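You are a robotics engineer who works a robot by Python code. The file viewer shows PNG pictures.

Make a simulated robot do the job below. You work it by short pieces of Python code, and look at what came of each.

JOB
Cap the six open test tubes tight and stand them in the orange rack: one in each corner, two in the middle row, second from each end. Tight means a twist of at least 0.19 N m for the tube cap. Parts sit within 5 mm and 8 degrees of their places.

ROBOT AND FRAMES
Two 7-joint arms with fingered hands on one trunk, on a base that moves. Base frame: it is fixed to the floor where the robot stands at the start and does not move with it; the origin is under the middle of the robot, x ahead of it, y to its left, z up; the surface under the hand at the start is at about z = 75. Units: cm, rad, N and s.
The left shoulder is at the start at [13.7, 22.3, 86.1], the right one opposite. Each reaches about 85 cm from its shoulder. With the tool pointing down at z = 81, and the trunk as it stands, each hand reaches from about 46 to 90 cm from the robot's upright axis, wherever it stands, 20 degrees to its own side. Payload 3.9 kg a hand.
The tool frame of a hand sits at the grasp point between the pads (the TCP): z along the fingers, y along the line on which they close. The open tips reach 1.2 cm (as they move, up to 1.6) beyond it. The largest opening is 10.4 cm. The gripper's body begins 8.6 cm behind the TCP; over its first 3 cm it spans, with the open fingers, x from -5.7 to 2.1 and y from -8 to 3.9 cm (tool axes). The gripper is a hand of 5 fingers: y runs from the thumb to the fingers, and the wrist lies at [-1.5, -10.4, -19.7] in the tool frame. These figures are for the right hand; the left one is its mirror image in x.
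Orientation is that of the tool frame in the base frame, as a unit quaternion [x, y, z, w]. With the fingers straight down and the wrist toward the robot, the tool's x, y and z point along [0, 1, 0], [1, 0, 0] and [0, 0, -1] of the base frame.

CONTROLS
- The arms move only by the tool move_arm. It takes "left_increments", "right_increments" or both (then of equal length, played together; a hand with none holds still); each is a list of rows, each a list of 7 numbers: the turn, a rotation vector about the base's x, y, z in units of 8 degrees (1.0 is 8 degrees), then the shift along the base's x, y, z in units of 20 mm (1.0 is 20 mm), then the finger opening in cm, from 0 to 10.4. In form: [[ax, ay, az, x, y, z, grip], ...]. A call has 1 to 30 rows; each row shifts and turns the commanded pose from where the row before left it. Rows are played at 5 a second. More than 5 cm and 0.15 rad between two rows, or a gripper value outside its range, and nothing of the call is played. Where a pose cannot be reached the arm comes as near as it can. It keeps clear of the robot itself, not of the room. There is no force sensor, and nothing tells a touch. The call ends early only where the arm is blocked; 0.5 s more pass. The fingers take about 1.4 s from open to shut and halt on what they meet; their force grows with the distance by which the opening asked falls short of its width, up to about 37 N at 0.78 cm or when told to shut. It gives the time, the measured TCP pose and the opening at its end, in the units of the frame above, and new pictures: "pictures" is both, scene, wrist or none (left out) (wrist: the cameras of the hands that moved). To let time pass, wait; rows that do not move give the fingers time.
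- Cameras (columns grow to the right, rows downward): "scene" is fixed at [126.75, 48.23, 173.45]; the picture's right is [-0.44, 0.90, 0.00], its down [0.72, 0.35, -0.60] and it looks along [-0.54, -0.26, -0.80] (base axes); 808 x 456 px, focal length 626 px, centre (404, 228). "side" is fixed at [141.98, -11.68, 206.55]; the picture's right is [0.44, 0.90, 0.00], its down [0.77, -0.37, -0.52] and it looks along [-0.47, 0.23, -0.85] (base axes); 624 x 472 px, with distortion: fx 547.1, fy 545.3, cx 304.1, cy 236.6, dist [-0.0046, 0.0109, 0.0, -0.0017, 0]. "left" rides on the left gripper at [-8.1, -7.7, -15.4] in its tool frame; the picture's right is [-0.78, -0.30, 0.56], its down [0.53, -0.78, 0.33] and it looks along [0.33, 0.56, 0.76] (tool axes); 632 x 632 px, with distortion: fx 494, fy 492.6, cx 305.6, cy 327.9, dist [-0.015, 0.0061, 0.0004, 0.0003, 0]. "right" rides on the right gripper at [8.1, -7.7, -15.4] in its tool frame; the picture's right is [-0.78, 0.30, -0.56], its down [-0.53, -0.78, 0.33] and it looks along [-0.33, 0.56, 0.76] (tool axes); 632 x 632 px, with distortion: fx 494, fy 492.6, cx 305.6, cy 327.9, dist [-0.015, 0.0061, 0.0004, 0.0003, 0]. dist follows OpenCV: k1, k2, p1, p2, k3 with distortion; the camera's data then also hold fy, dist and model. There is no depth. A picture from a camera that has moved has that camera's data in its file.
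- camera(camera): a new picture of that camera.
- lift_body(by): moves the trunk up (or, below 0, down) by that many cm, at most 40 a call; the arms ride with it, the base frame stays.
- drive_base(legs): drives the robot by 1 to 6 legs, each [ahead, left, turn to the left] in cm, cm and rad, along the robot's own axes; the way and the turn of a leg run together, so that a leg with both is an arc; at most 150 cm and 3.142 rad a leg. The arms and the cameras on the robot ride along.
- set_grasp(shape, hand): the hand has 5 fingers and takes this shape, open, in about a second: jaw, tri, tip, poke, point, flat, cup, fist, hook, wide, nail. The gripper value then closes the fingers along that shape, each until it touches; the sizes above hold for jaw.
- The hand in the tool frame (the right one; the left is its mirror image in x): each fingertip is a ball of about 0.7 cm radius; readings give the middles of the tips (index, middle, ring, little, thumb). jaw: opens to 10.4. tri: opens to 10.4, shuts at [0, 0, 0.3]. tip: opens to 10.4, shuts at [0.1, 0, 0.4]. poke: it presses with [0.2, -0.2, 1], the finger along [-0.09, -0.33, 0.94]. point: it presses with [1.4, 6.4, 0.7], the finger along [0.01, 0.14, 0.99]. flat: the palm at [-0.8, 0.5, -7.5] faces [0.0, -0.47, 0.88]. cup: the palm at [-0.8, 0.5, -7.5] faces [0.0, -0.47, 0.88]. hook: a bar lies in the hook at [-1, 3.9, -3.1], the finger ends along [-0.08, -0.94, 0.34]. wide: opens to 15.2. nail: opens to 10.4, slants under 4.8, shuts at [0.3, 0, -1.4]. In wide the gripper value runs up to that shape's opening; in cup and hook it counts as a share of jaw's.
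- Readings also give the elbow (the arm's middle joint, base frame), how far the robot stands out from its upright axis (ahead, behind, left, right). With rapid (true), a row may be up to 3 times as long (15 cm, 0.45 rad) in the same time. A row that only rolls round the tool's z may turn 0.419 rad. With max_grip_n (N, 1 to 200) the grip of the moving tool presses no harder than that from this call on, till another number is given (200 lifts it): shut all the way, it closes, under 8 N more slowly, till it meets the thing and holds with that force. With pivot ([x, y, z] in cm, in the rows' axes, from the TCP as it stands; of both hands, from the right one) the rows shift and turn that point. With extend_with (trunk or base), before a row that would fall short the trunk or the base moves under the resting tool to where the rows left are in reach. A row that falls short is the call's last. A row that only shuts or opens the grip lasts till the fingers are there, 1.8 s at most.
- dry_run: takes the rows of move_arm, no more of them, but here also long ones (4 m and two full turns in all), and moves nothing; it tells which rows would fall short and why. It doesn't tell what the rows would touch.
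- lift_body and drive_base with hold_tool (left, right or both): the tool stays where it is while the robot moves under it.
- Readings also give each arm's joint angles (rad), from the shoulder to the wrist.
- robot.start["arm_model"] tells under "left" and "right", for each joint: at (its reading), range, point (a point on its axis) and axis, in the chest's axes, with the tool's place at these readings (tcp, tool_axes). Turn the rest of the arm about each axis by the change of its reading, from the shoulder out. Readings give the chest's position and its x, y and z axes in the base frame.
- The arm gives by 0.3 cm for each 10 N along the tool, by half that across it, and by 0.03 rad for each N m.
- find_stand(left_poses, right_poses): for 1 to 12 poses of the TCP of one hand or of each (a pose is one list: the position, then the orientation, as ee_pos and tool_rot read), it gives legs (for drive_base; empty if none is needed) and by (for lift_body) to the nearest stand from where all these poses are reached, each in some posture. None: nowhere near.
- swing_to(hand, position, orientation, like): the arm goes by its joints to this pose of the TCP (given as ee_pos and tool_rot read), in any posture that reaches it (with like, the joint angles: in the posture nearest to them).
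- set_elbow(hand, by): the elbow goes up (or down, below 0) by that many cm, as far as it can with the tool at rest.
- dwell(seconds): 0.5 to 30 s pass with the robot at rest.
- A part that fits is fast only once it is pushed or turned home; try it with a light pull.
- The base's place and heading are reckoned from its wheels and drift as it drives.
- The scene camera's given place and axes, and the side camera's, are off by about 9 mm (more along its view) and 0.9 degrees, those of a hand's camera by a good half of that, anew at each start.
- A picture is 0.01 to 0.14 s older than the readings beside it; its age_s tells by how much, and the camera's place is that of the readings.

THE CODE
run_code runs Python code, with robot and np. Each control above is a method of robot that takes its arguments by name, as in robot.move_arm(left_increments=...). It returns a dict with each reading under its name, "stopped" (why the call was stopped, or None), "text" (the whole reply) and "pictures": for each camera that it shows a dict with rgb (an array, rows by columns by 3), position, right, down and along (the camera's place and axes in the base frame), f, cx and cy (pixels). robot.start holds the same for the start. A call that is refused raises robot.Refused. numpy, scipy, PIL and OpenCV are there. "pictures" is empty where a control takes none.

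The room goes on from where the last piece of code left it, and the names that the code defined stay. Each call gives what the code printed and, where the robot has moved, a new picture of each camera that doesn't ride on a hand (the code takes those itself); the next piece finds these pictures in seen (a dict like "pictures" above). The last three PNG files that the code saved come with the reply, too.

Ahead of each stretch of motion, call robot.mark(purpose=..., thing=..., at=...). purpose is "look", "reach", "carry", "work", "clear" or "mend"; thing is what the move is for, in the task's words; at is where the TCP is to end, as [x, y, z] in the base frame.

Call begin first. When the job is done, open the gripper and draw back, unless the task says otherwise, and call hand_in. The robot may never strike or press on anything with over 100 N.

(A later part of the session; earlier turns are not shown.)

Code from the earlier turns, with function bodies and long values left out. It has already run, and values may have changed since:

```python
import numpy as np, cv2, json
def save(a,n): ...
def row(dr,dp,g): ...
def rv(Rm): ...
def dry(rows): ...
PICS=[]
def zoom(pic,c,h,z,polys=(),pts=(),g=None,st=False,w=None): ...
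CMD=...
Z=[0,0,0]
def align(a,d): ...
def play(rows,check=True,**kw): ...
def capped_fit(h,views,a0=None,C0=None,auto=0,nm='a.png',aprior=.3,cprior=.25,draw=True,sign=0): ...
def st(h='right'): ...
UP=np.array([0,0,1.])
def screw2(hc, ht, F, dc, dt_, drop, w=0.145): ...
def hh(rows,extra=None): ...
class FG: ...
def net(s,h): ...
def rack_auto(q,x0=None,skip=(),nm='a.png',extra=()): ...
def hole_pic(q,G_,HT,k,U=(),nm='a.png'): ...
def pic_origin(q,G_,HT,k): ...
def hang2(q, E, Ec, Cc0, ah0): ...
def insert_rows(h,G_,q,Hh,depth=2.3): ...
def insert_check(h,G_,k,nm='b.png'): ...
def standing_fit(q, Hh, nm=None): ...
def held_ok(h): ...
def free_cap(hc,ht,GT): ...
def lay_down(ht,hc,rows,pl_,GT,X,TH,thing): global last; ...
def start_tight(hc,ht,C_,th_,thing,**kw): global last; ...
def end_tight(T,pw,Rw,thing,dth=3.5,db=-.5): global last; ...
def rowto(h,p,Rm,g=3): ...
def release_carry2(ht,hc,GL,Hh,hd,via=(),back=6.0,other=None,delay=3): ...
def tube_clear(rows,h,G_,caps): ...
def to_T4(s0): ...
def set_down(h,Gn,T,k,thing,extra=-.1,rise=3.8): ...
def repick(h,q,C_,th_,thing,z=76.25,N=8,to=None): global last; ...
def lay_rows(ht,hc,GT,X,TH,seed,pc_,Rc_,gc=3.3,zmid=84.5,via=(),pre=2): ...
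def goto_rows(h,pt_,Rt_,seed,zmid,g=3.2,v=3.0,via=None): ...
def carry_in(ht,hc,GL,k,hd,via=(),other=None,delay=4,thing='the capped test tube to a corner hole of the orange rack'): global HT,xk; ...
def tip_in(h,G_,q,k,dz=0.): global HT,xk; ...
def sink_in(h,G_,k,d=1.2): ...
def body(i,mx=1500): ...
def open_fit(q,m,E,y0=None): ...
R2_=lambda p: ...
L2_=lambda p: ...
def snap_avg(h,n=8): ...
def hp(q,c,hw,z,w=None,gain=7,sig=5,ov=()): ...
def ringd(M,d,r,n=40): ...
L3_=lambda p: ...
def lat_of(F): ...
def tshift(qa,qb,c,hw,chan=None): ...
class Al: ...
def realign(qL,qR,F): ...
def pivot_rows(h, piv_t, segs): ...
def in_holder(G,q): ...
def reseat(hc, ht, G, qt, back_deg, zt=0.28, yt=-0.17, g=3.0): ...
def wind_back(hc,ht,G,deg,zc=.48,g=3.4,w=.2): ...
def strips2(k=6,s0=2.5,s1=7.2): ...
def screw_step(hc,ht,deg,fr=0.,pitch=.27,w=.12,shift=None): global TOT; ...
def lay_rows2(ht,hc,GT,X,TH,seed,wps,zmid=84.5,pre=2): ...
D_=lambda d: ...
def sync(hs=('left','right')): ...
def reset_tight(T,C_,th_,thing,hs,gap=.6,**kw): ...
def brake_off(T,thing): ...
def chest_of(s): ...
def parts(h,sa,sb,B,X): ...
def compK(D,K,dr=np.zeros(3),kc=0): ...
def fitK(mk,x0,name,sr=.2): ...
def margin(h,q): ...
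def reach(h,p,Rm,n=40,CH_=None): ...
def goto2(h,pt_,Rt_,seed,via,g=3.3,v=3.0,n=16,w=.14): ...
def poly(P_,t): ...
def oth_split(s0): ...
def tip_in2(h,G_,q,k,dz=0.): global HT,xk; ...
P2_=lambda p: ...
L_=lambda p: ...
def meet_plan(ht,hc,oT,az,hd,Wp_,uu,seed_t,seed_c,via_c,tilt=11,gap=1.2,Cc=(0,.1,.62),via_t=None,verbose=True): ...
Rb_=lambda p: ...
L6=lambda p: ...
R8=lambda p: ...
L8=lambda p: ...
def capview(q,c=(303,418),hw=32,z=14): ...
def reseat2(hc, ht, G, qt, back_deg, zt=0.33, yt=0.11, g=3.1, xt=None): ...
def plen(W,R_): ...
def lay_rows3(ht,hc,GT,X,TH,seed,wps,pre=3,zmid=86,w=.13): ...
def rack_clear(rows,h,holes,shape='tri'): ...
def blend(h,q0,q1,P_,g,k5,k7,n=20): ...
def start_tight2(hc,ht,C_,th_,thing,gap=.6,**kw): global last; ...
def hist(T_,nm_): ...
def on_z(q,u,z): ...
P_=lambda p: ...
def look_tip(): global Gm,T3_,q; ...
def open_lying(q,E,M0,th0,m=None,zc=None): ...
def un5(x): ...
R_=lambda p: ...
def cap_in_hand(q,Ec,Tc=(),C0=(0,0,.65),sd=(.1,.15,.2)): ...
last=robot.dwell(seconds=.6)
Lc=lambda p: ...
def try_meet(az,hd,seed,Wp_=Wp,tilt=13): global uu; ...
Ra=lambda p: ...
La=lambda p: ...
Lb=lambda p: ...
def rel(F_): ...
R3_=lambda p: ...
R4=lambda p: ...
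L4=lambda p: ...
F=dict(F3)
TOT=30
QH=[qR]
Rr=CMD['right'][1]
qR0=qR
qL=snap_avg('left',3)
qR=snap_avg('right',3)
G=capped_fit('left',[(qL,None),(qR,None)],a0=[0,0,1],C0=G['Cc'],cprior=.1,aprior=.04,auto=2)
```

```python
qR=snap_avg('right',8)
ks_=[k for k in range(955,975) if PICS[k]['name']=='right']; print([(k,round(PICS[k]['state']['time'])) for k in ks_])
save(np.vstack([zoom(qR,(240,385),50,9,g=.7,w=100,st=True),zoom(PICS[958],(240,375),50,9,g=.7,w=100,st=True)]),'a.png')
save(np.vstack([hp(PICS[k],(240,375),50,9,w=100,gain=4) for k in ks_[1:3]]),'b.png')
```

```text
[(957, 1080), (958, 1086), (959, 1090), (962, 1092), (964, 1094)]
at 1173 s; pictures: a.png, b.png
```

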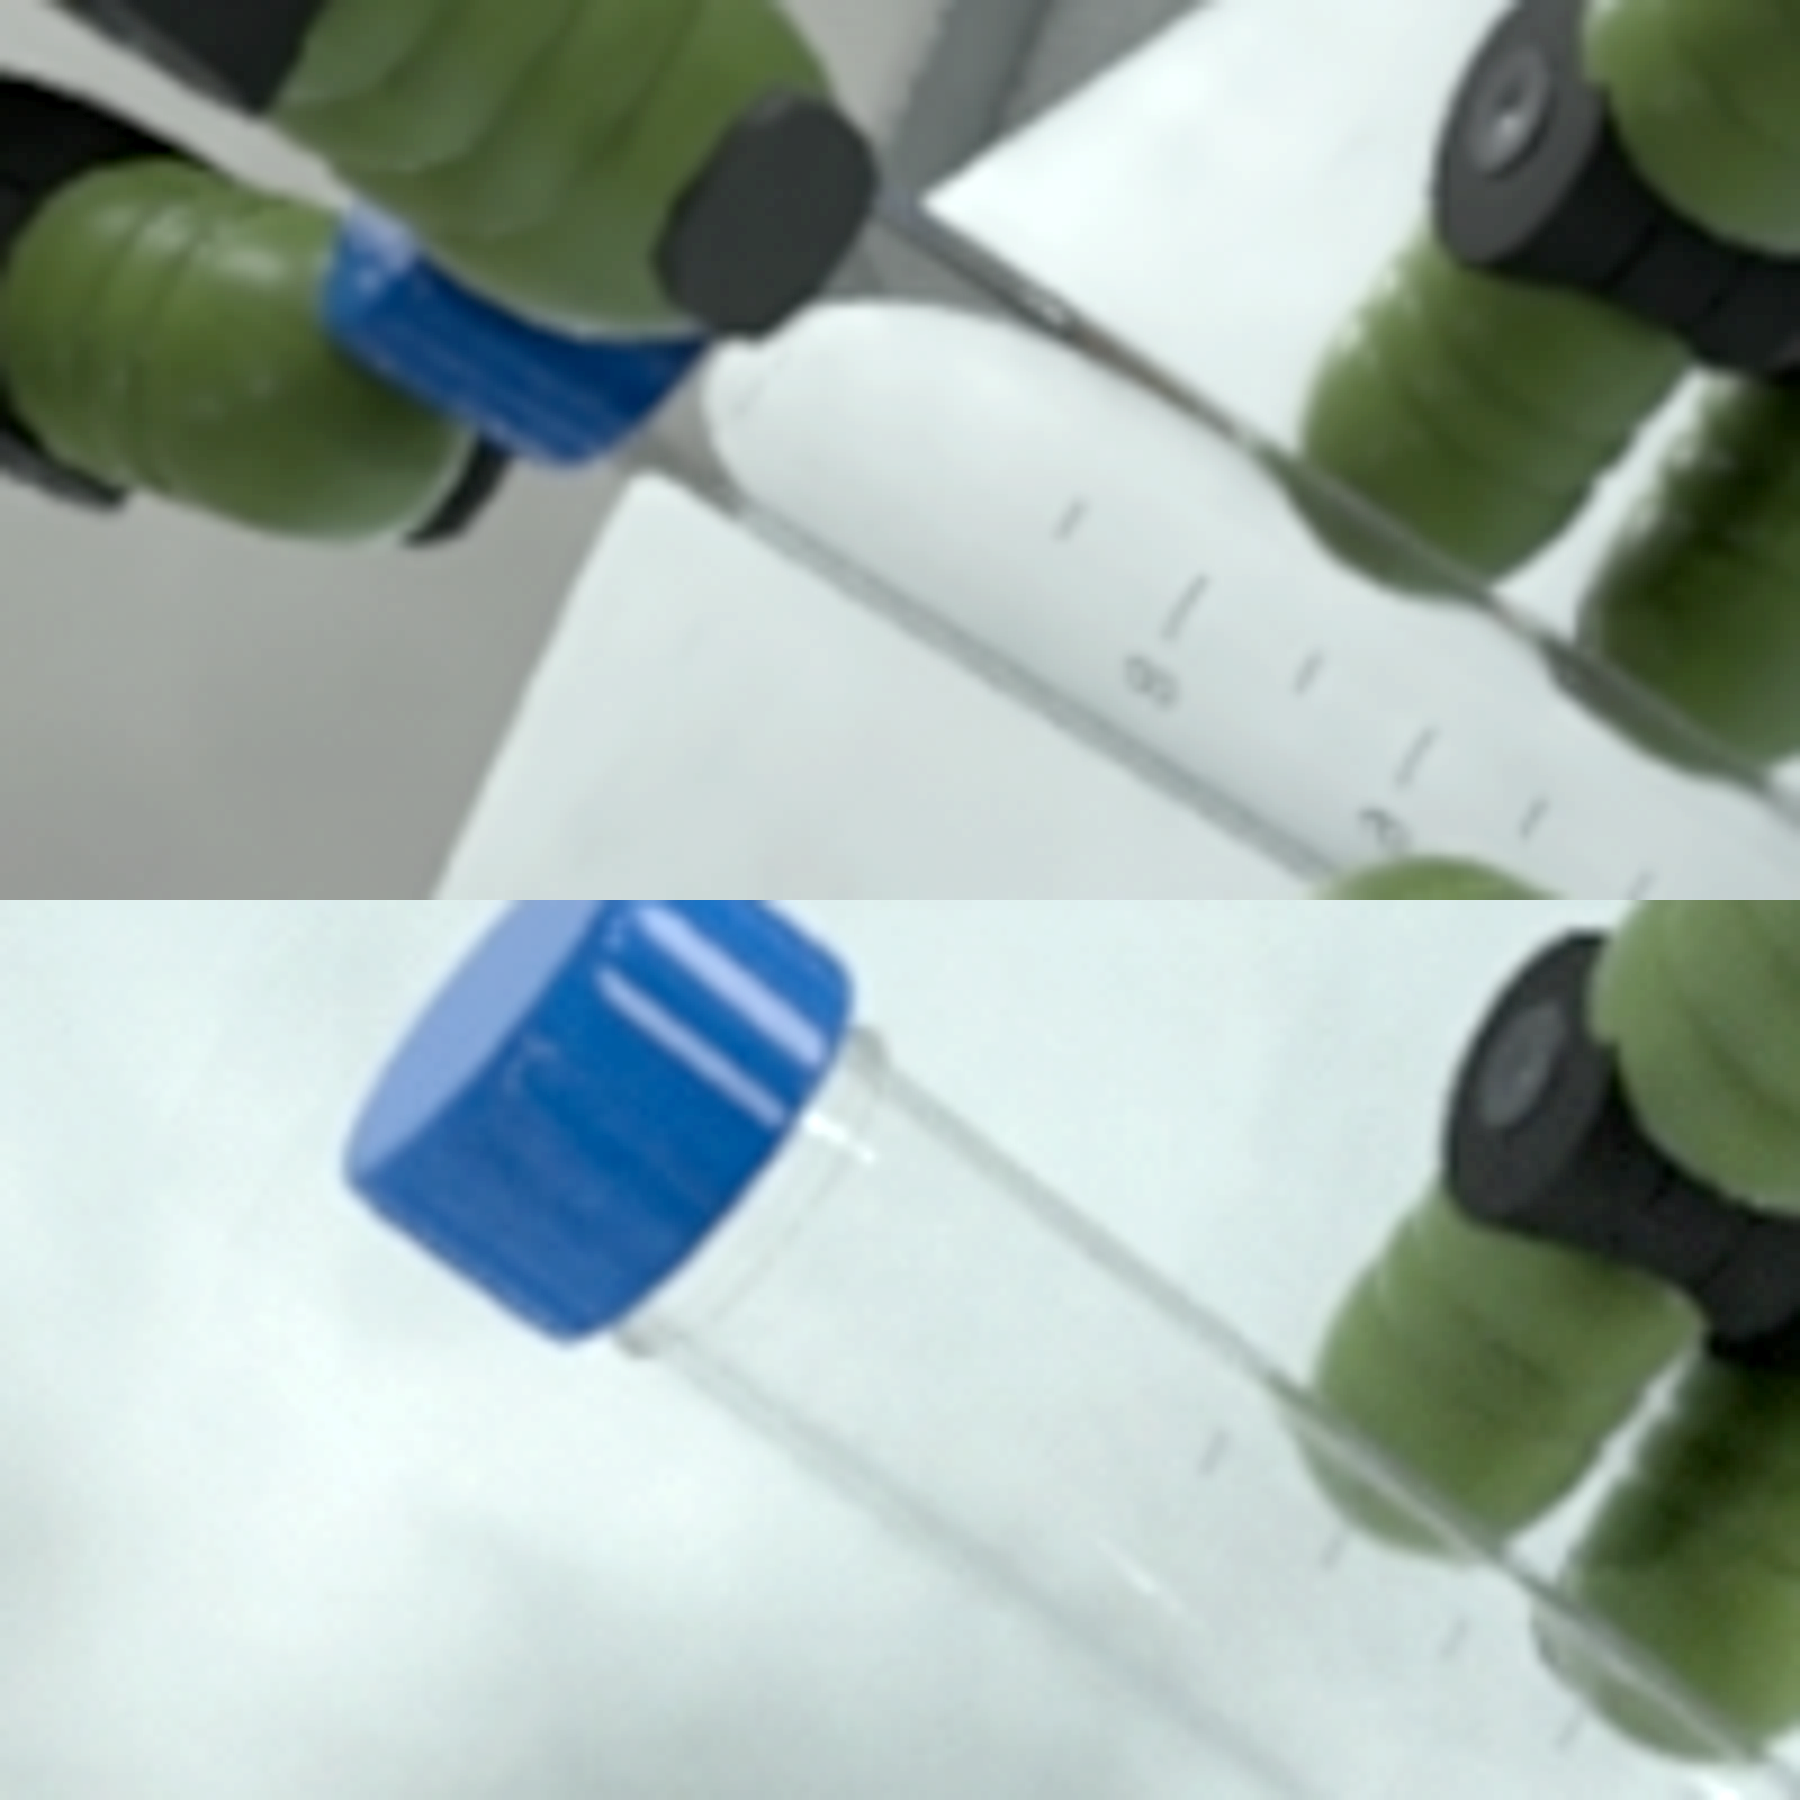

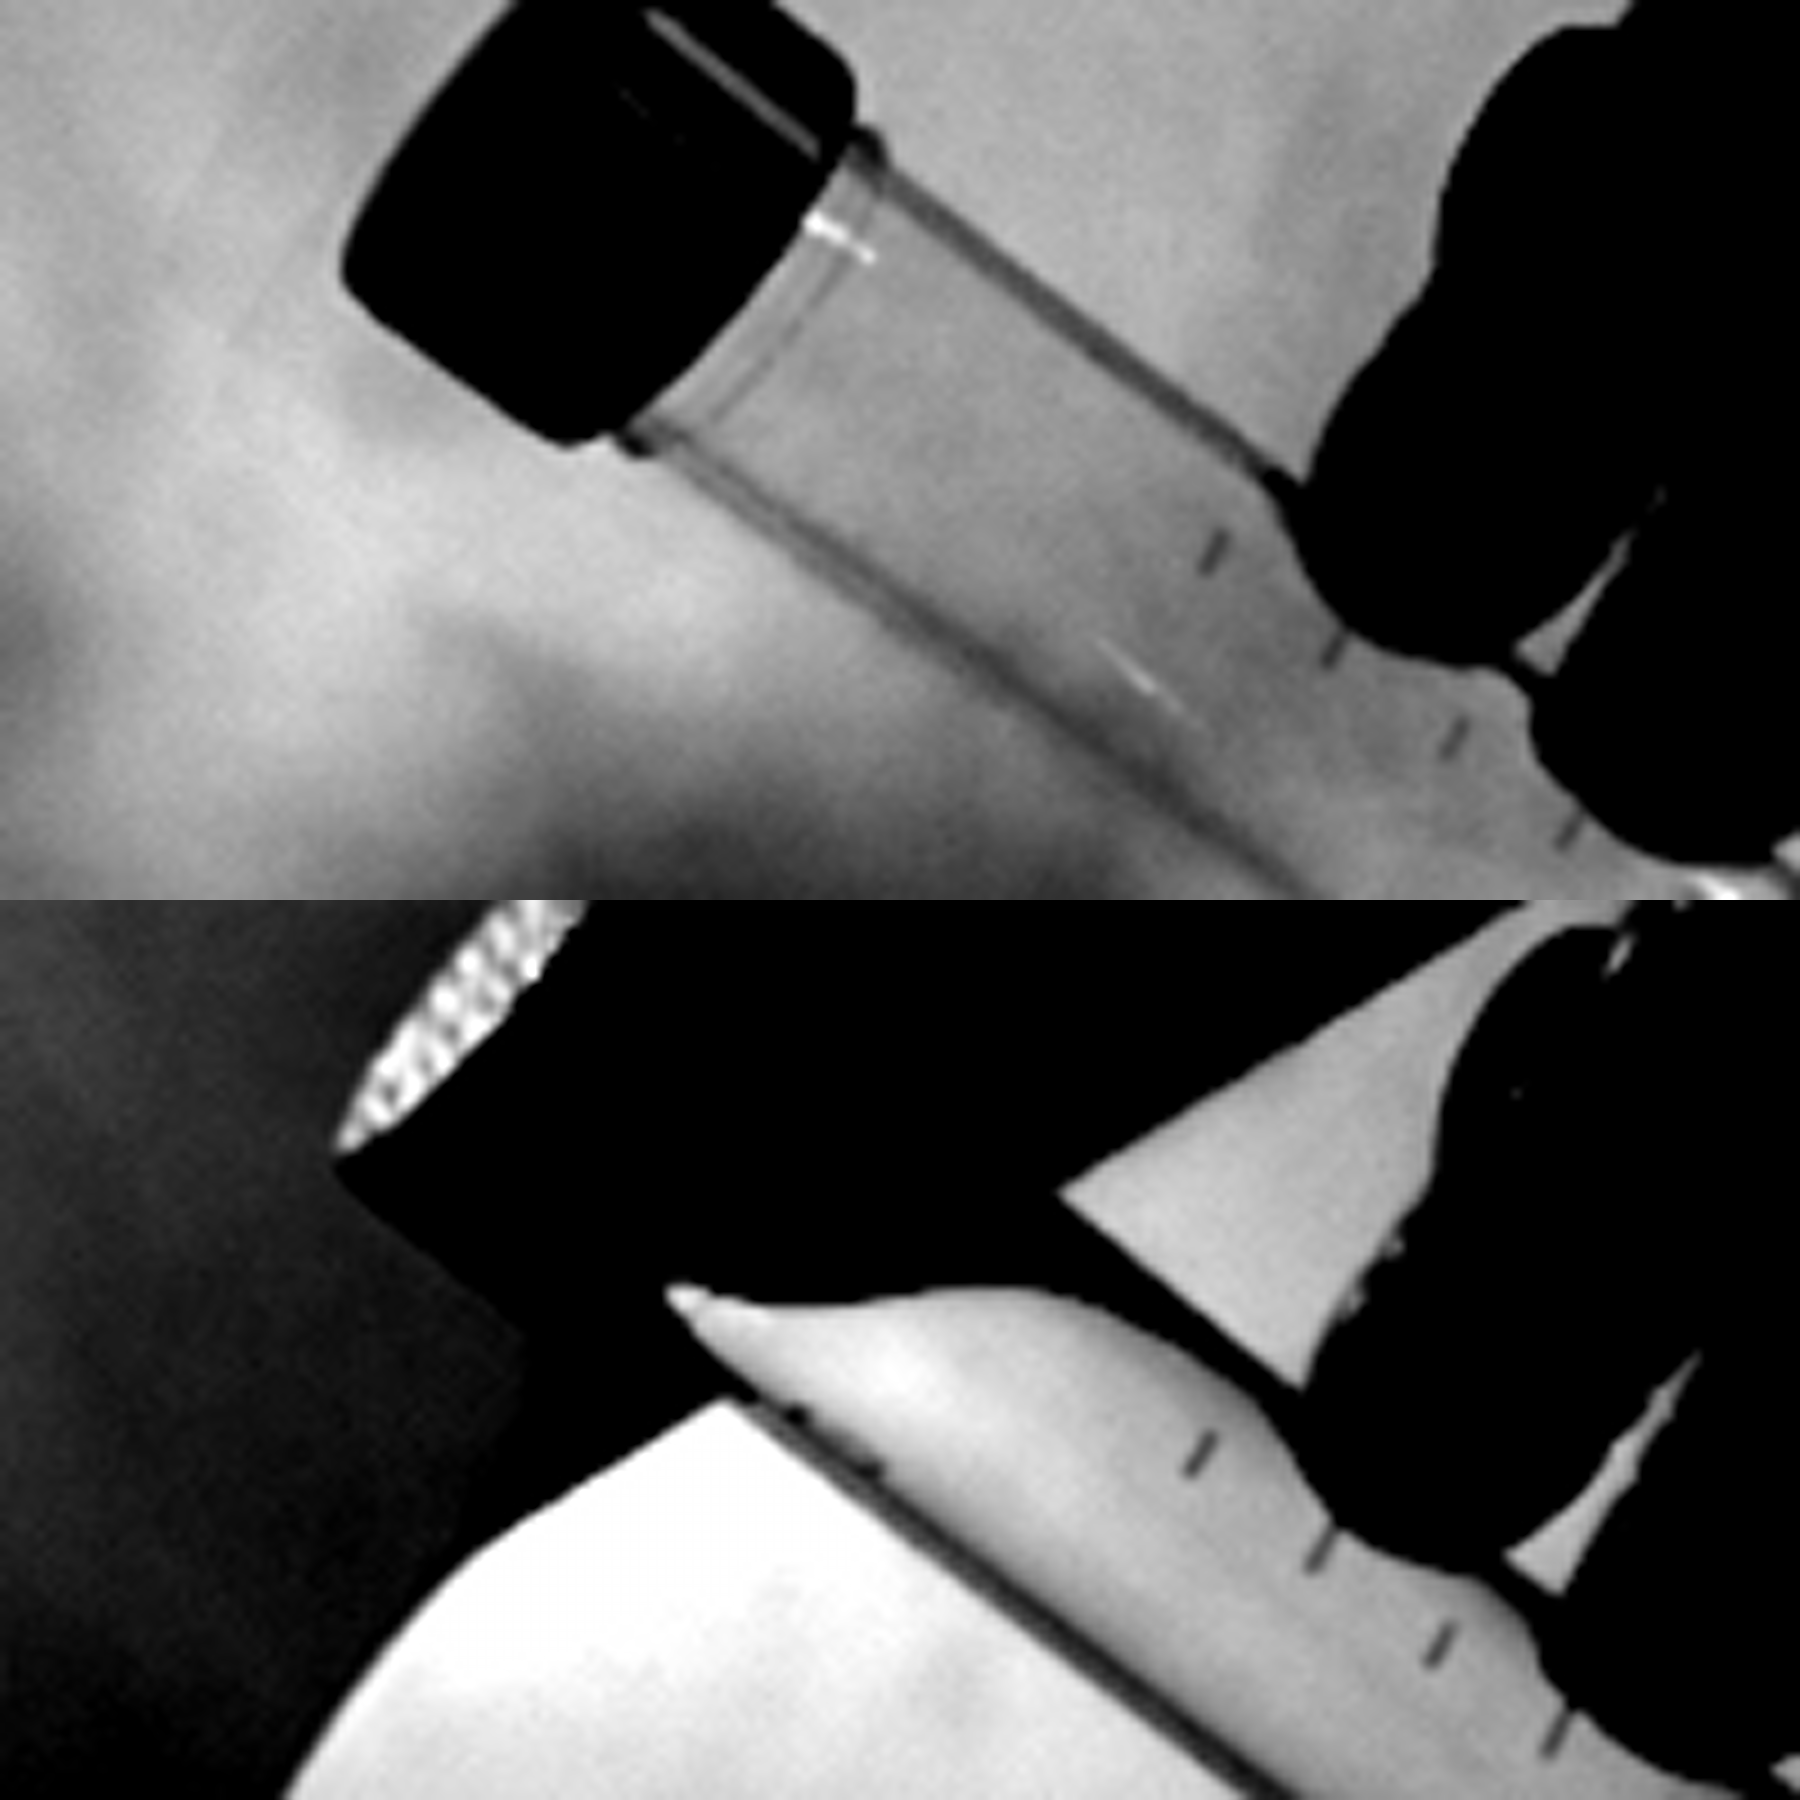

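```python
n=6; f=np.array([.1,.2,.2,.2,.2,.1]); v0=rv(align(G['a'],UP))*1.15
rl=pivot_rows('left',G['Cc'],[((v0-UP*np.radians(9))*k,-UP*.015*k) for k in f])
rr_=pivot_rows('right',np.array([4.89,-.1,.4]),[(UP*np.radians(11)*k,np.zeros(3)) for k in f])
rows={**rl,**rr_}; print(dry(rows)[:100],hh(rows).min())
play(rows,free=False); TOT+=20; st('left'); st('right')
qR0=qR; qL=snap_avg('left',3); qR=snap_avg('right',4)
G=capped_fit('left',[(qL,None),(qR,None)],a0=[0,0,1],C0=G['Cc'],cprior=.1,aprior=.04,auto=2); m,c,a=in_holder(G,qR)
save(np.vstack([zoom(qR0,(245,385),55,8,g=.7,w=115),zoom(qR,(245,385),55,8,g=.7,w=115)]),'b.png')
```

```text
every row is in reach 2.8
   left err [-0.1   0.04 -0.  ] [ 0.01 -0.    0.  ]
   right err [ 0.06 -0.18  0.01] [-0.01 -0.    0.  ]
   left w 0.88 I [-0.96, 0.83, 0.38] M [0.95, 0.96, 0.33] T [0.12, -1.65, 0.28]
   right w 1.02 I [0.78, 1.16, 0.27] M [-0.93, 1.03, 0.33] T [0.06, -1.45, 0.22]
cap in hand [ 0.03 -0.08  0.78] axis in hand [0.05 0.08 1.  ] sd [0.03 0.04 0.07 0.01 0.01] 
  C [63.71 21.73 91.37] a [ 0.01 -0.03  1.  ] (2.1 deg off vertical) bottom [63.6  22.05 81.98] off [-0.02  0.05  0.02 -0.3   0.53] cost 16.2/87
tube at the pads [ 0.   -0.05  0.72] cap [ 4.84 -0.04  0.52] axis [ 1.    0.   -0.04]
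at 1175 s; pictures: scene, side, a.png, b.png
```

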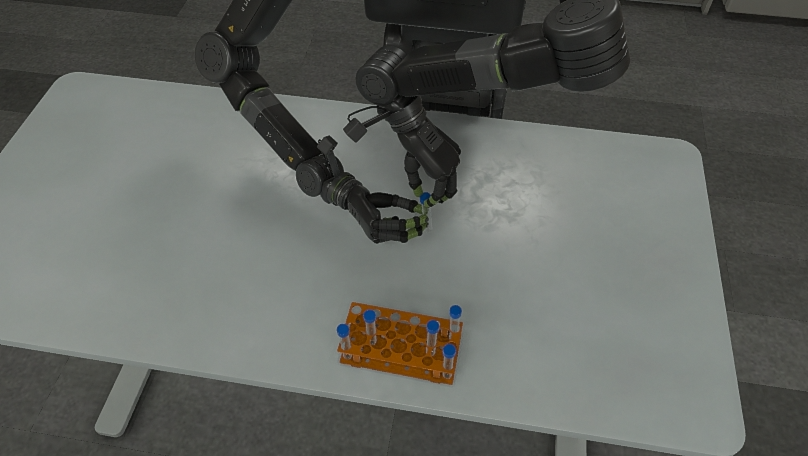

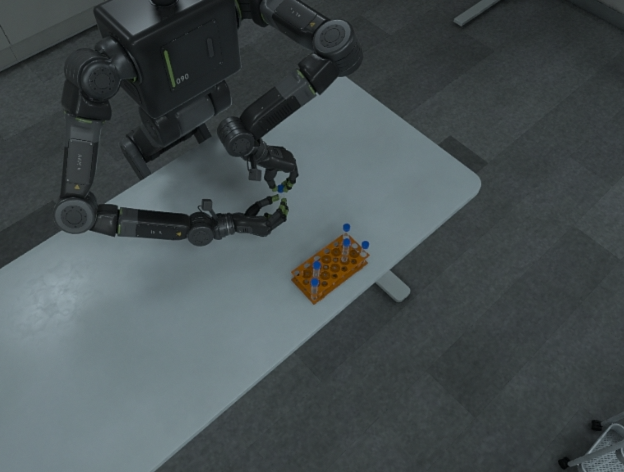

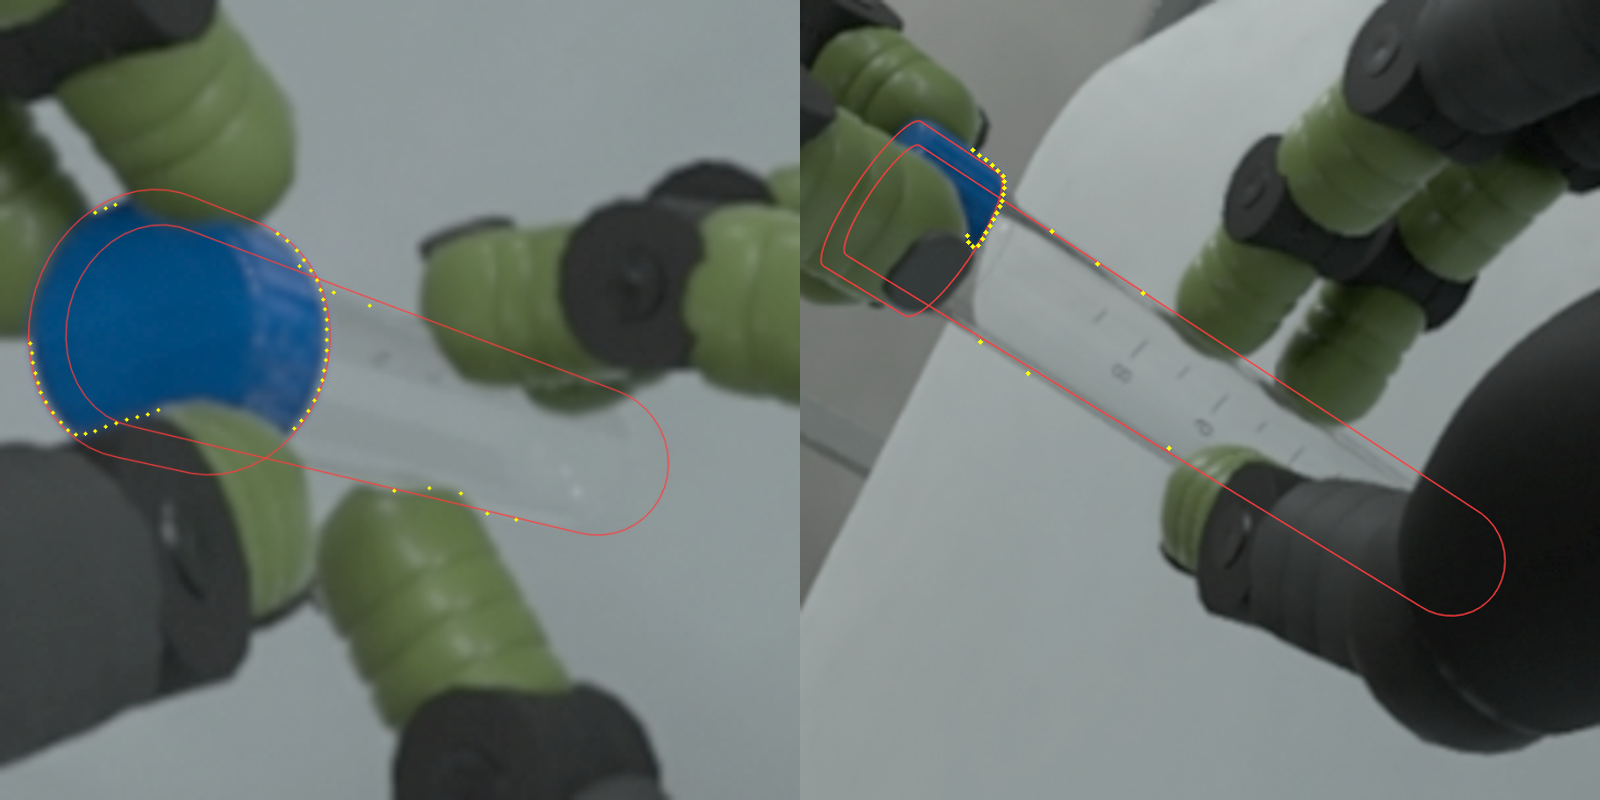

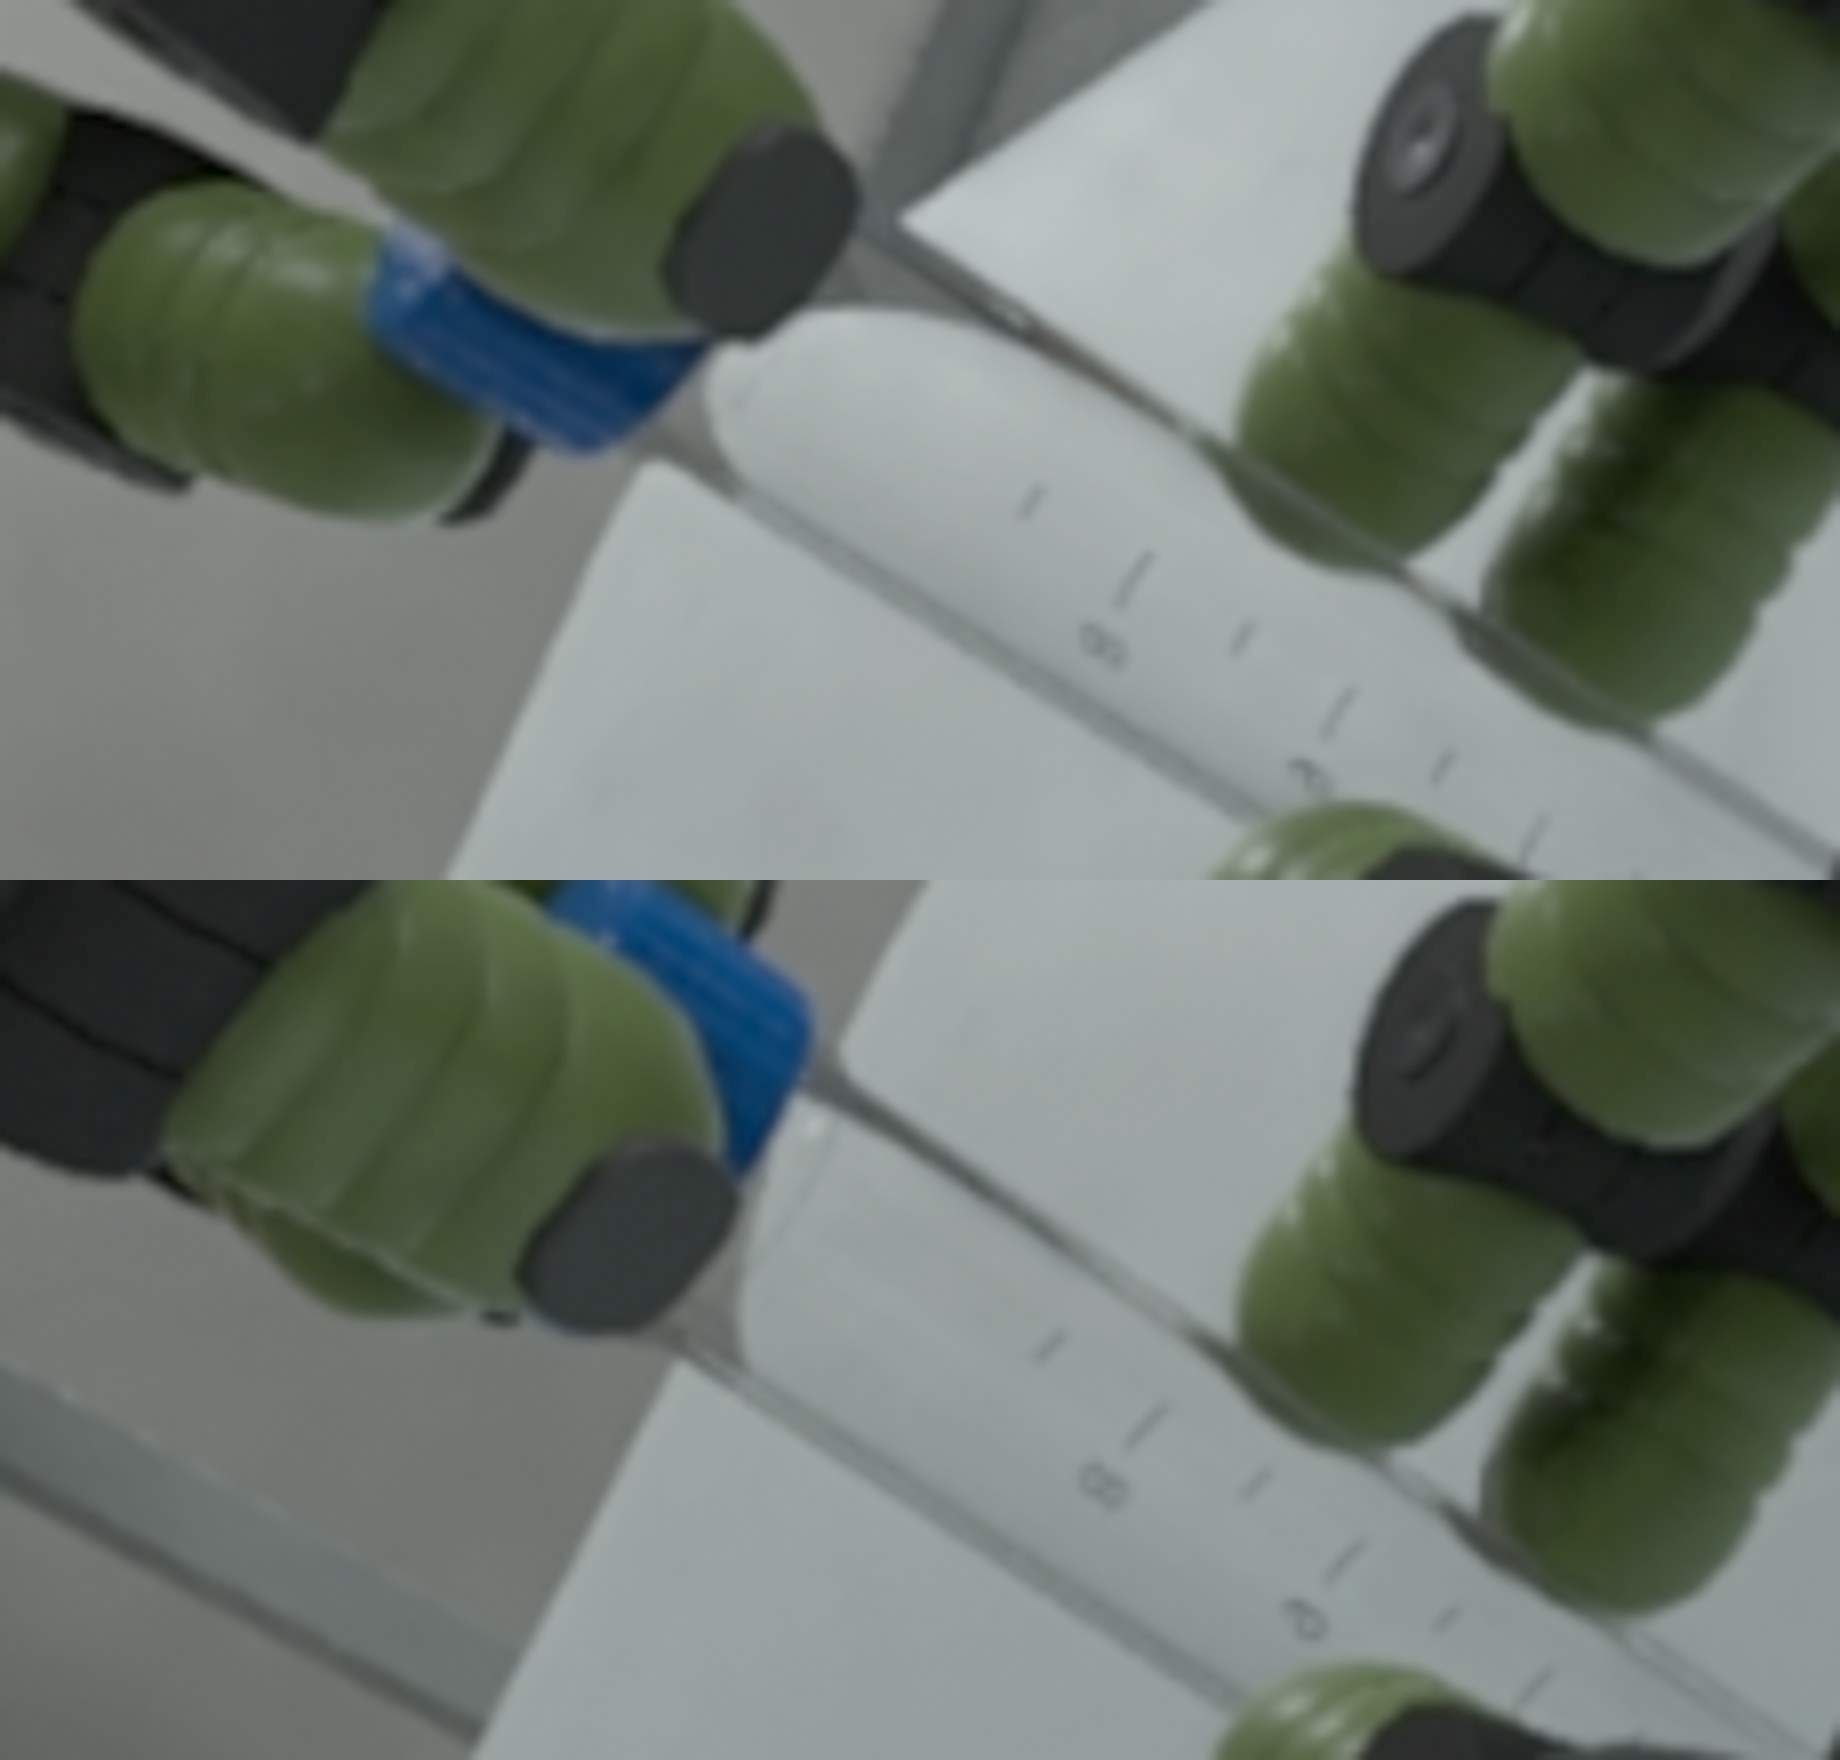

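```python
robot.mark(purpose='mend',thing='sixth tube rolled to the fingertips at the seat: grip it anew, deeper',at=[float(v) for v in CMD['right'][0]+CMD['right'][1][:,2]*.4])
play({'right':[row(Z,Z,3.0)]},free=False)
qL=snap_avg('left',6); qR=snap_avg('right',6); st('left'); st('right')
G=capped_fit('left',[(qL,None),(qR,None)],a0=[.03,.05,1],C0=G['Cc'],cprior=.12,aprior=.06,auto=2); m,c,a=in_holder(G,qR)
print(last['left_joint angles'],last['right_joint angles'])
```

```text
right err [ 0.07 -0.11 -0.03] [-0.01  0.    0.  ]
   left w 0.87 I [-0.91, 0.74, 0.32] M [0.95, 0.96, 0.33] T [0.18, -1.58, 0.3]
   right w 2.91 I [0.91, 2.07, 0.44] M [-0.85, 2.23, 0.46] T [-0.06, -2.3, 0.28]
cap in hand [ 0.11 -0.04  0.79] axis in hand [-0.    0.02  1.  ] sd [0.04 0.04 0.07 0.   0.  ] 
  C [63.71 21.73 91.34] a [-0.03  0.04  1.  ] (2.6 deg off vertical) bottom [63.99 21.39 81.95] off [-0.05  0.05  0.01 -0.21  0.06] cost 15.6/108
tube at the pads [ 0.   -0.02  0.22] cap [ 4.83 -0.05  0.41] axis [ 1.   -0.01  0.04]
[1.716, 0.04, -1.974, 1.861, -1.702, 1.735, -0.175] [0.333, 0.675, -1.115, 1.684, 0.257, 0.335, 1.894]
at 1176 s; pictures: scene, side, a.png
```

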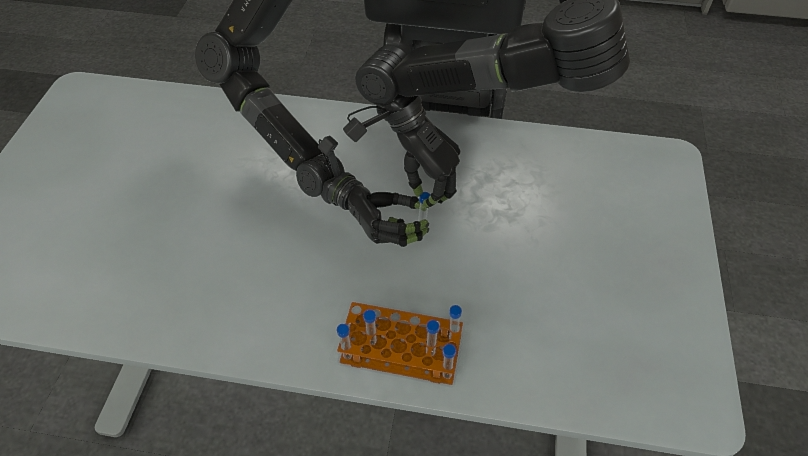

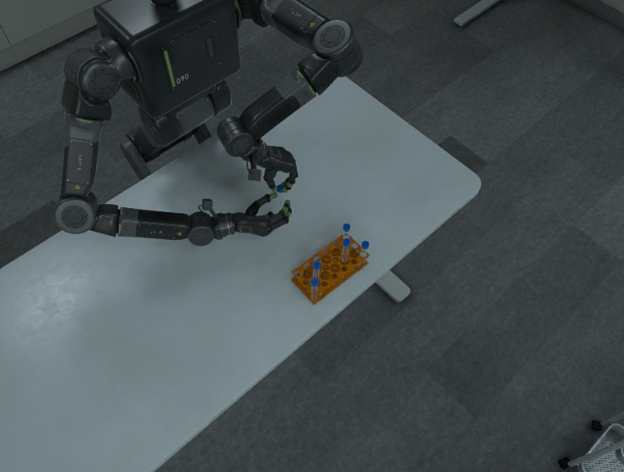

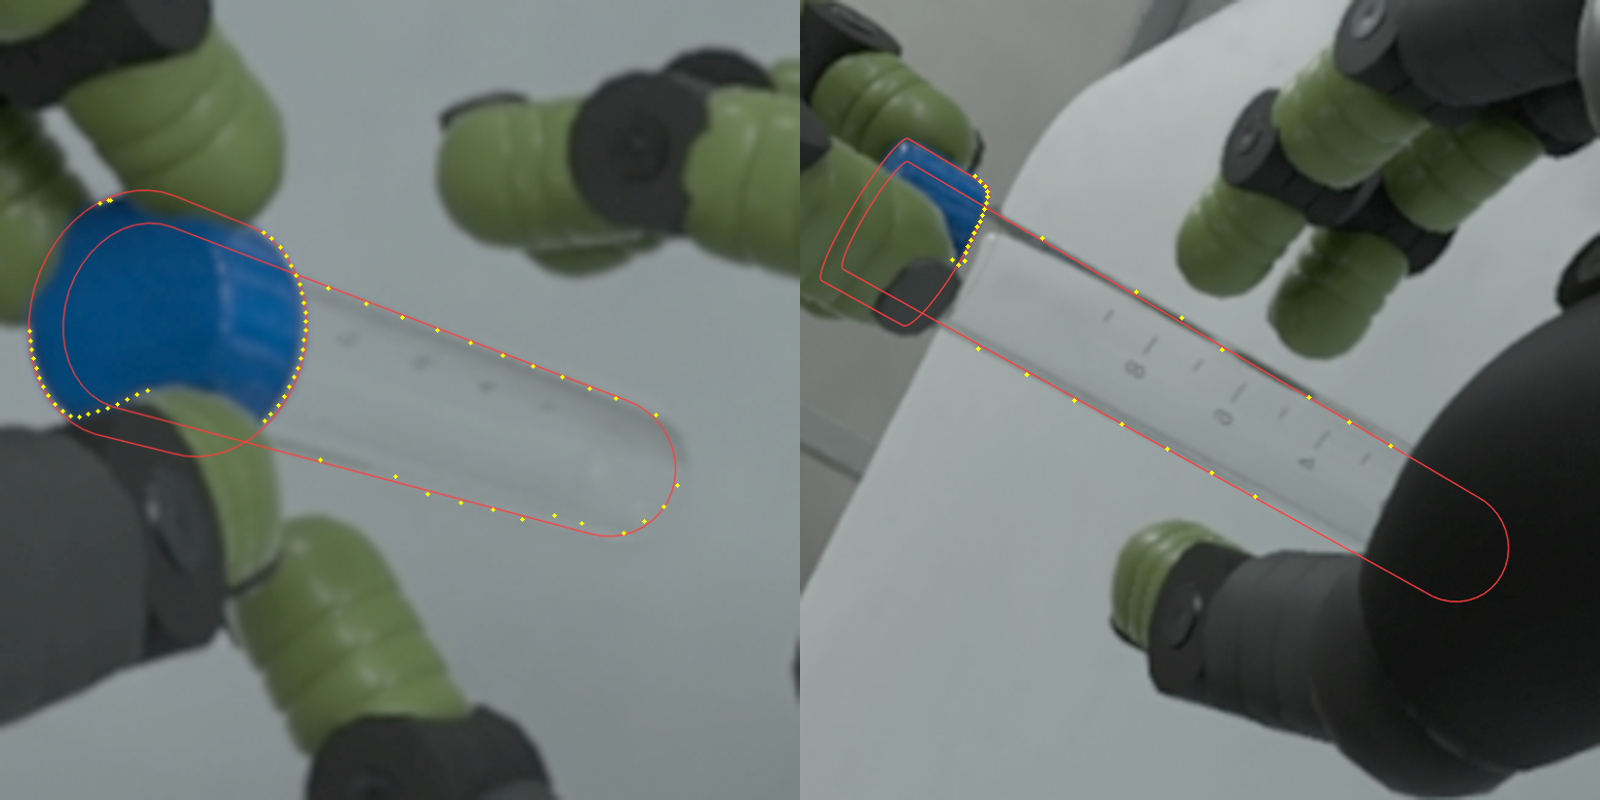

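```python
Rr=CMD['right'][1]
play({'right':[row(Z,Rr@np.array([0,.11,-.08]),2.7),row(Z,Z,0)]},free=False,max_grip_n=9); last=robot.dwell(seconds=.5); st('right'); ok=held_ok('right')
qL=snap_avg('left',3); qR=snap_avg('right',3)
G=capped_fit('left',[(qL,None),(qR,None)],a0=G['ah'],C0=G['Cc'],cprior=.08,aprior=.03,auto=2); m,c,a=in_holder(G,qR)
if ok and .12<m[2]<.48:
    GT=dict(a=G['a'],ah=-a,Cc=c); GT=free_cap('left','right',GT); held_ok('right'); print(last['left_joint angles'])
```

```text
right err [-0.09  0.03 -0.01] [-0. -0. -0.]
   right w 0.65 I [0.96, 1.14, 0.55] M [-0.97, 1.26, 0.4] T [0.01, -1.26, 0.26]
pad gap 2.46
cap in hand [ 0.04 -0.05  0.82] axis in hand [-0.02  0.02  1.  ] sd [0.03 0.03 0.06 0.   0.  ] 
  C [63.79 21.71 91.31] a [-0.05  0.03  1.  ] (3.5 deg off vertical) bottom [64.26 21.39 81.93] off [-0.04  0.02  0.03 -0.13  0.38] cost 15.9/93
tube at the pads [0.   0.04 0.12] cap [ 4.8  -0.09  0.35] axis [ 1.   -0.03  0.05]
   left err [-0.05  0.06 -0.02] [ 0. -0. -0.]
   left err [-0.07  0.06  0.15] [ 0. -0. -0.]
   right w 0.66 I [0.92, 1.06, 0.54] M [-0.89, 1.14, 0.34] T [0.01, -1.26, 0.26]
cap in hand [ 4.81 -0.17  0.22] axis in hand [-1.    0.04 -0.03] sd [0.02 0.05 0.09 0.01 0.  ] 
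  C [63.78 21.53 91.29] a [-0.06  0.01  1.  ] (3.3 deg off vertical) bottom [64.31 21.41 81.91] off [ 0.16  0.   -0.13  0.51  0.17] cost 13.9/173
[0.   0.03 0.08]
pad gap 2.36
[1.78, 0.068, -1.915, 1.894, -1.639, 1.778, -0.195]
at 1181 s; pictures: scene, side, a.png
```

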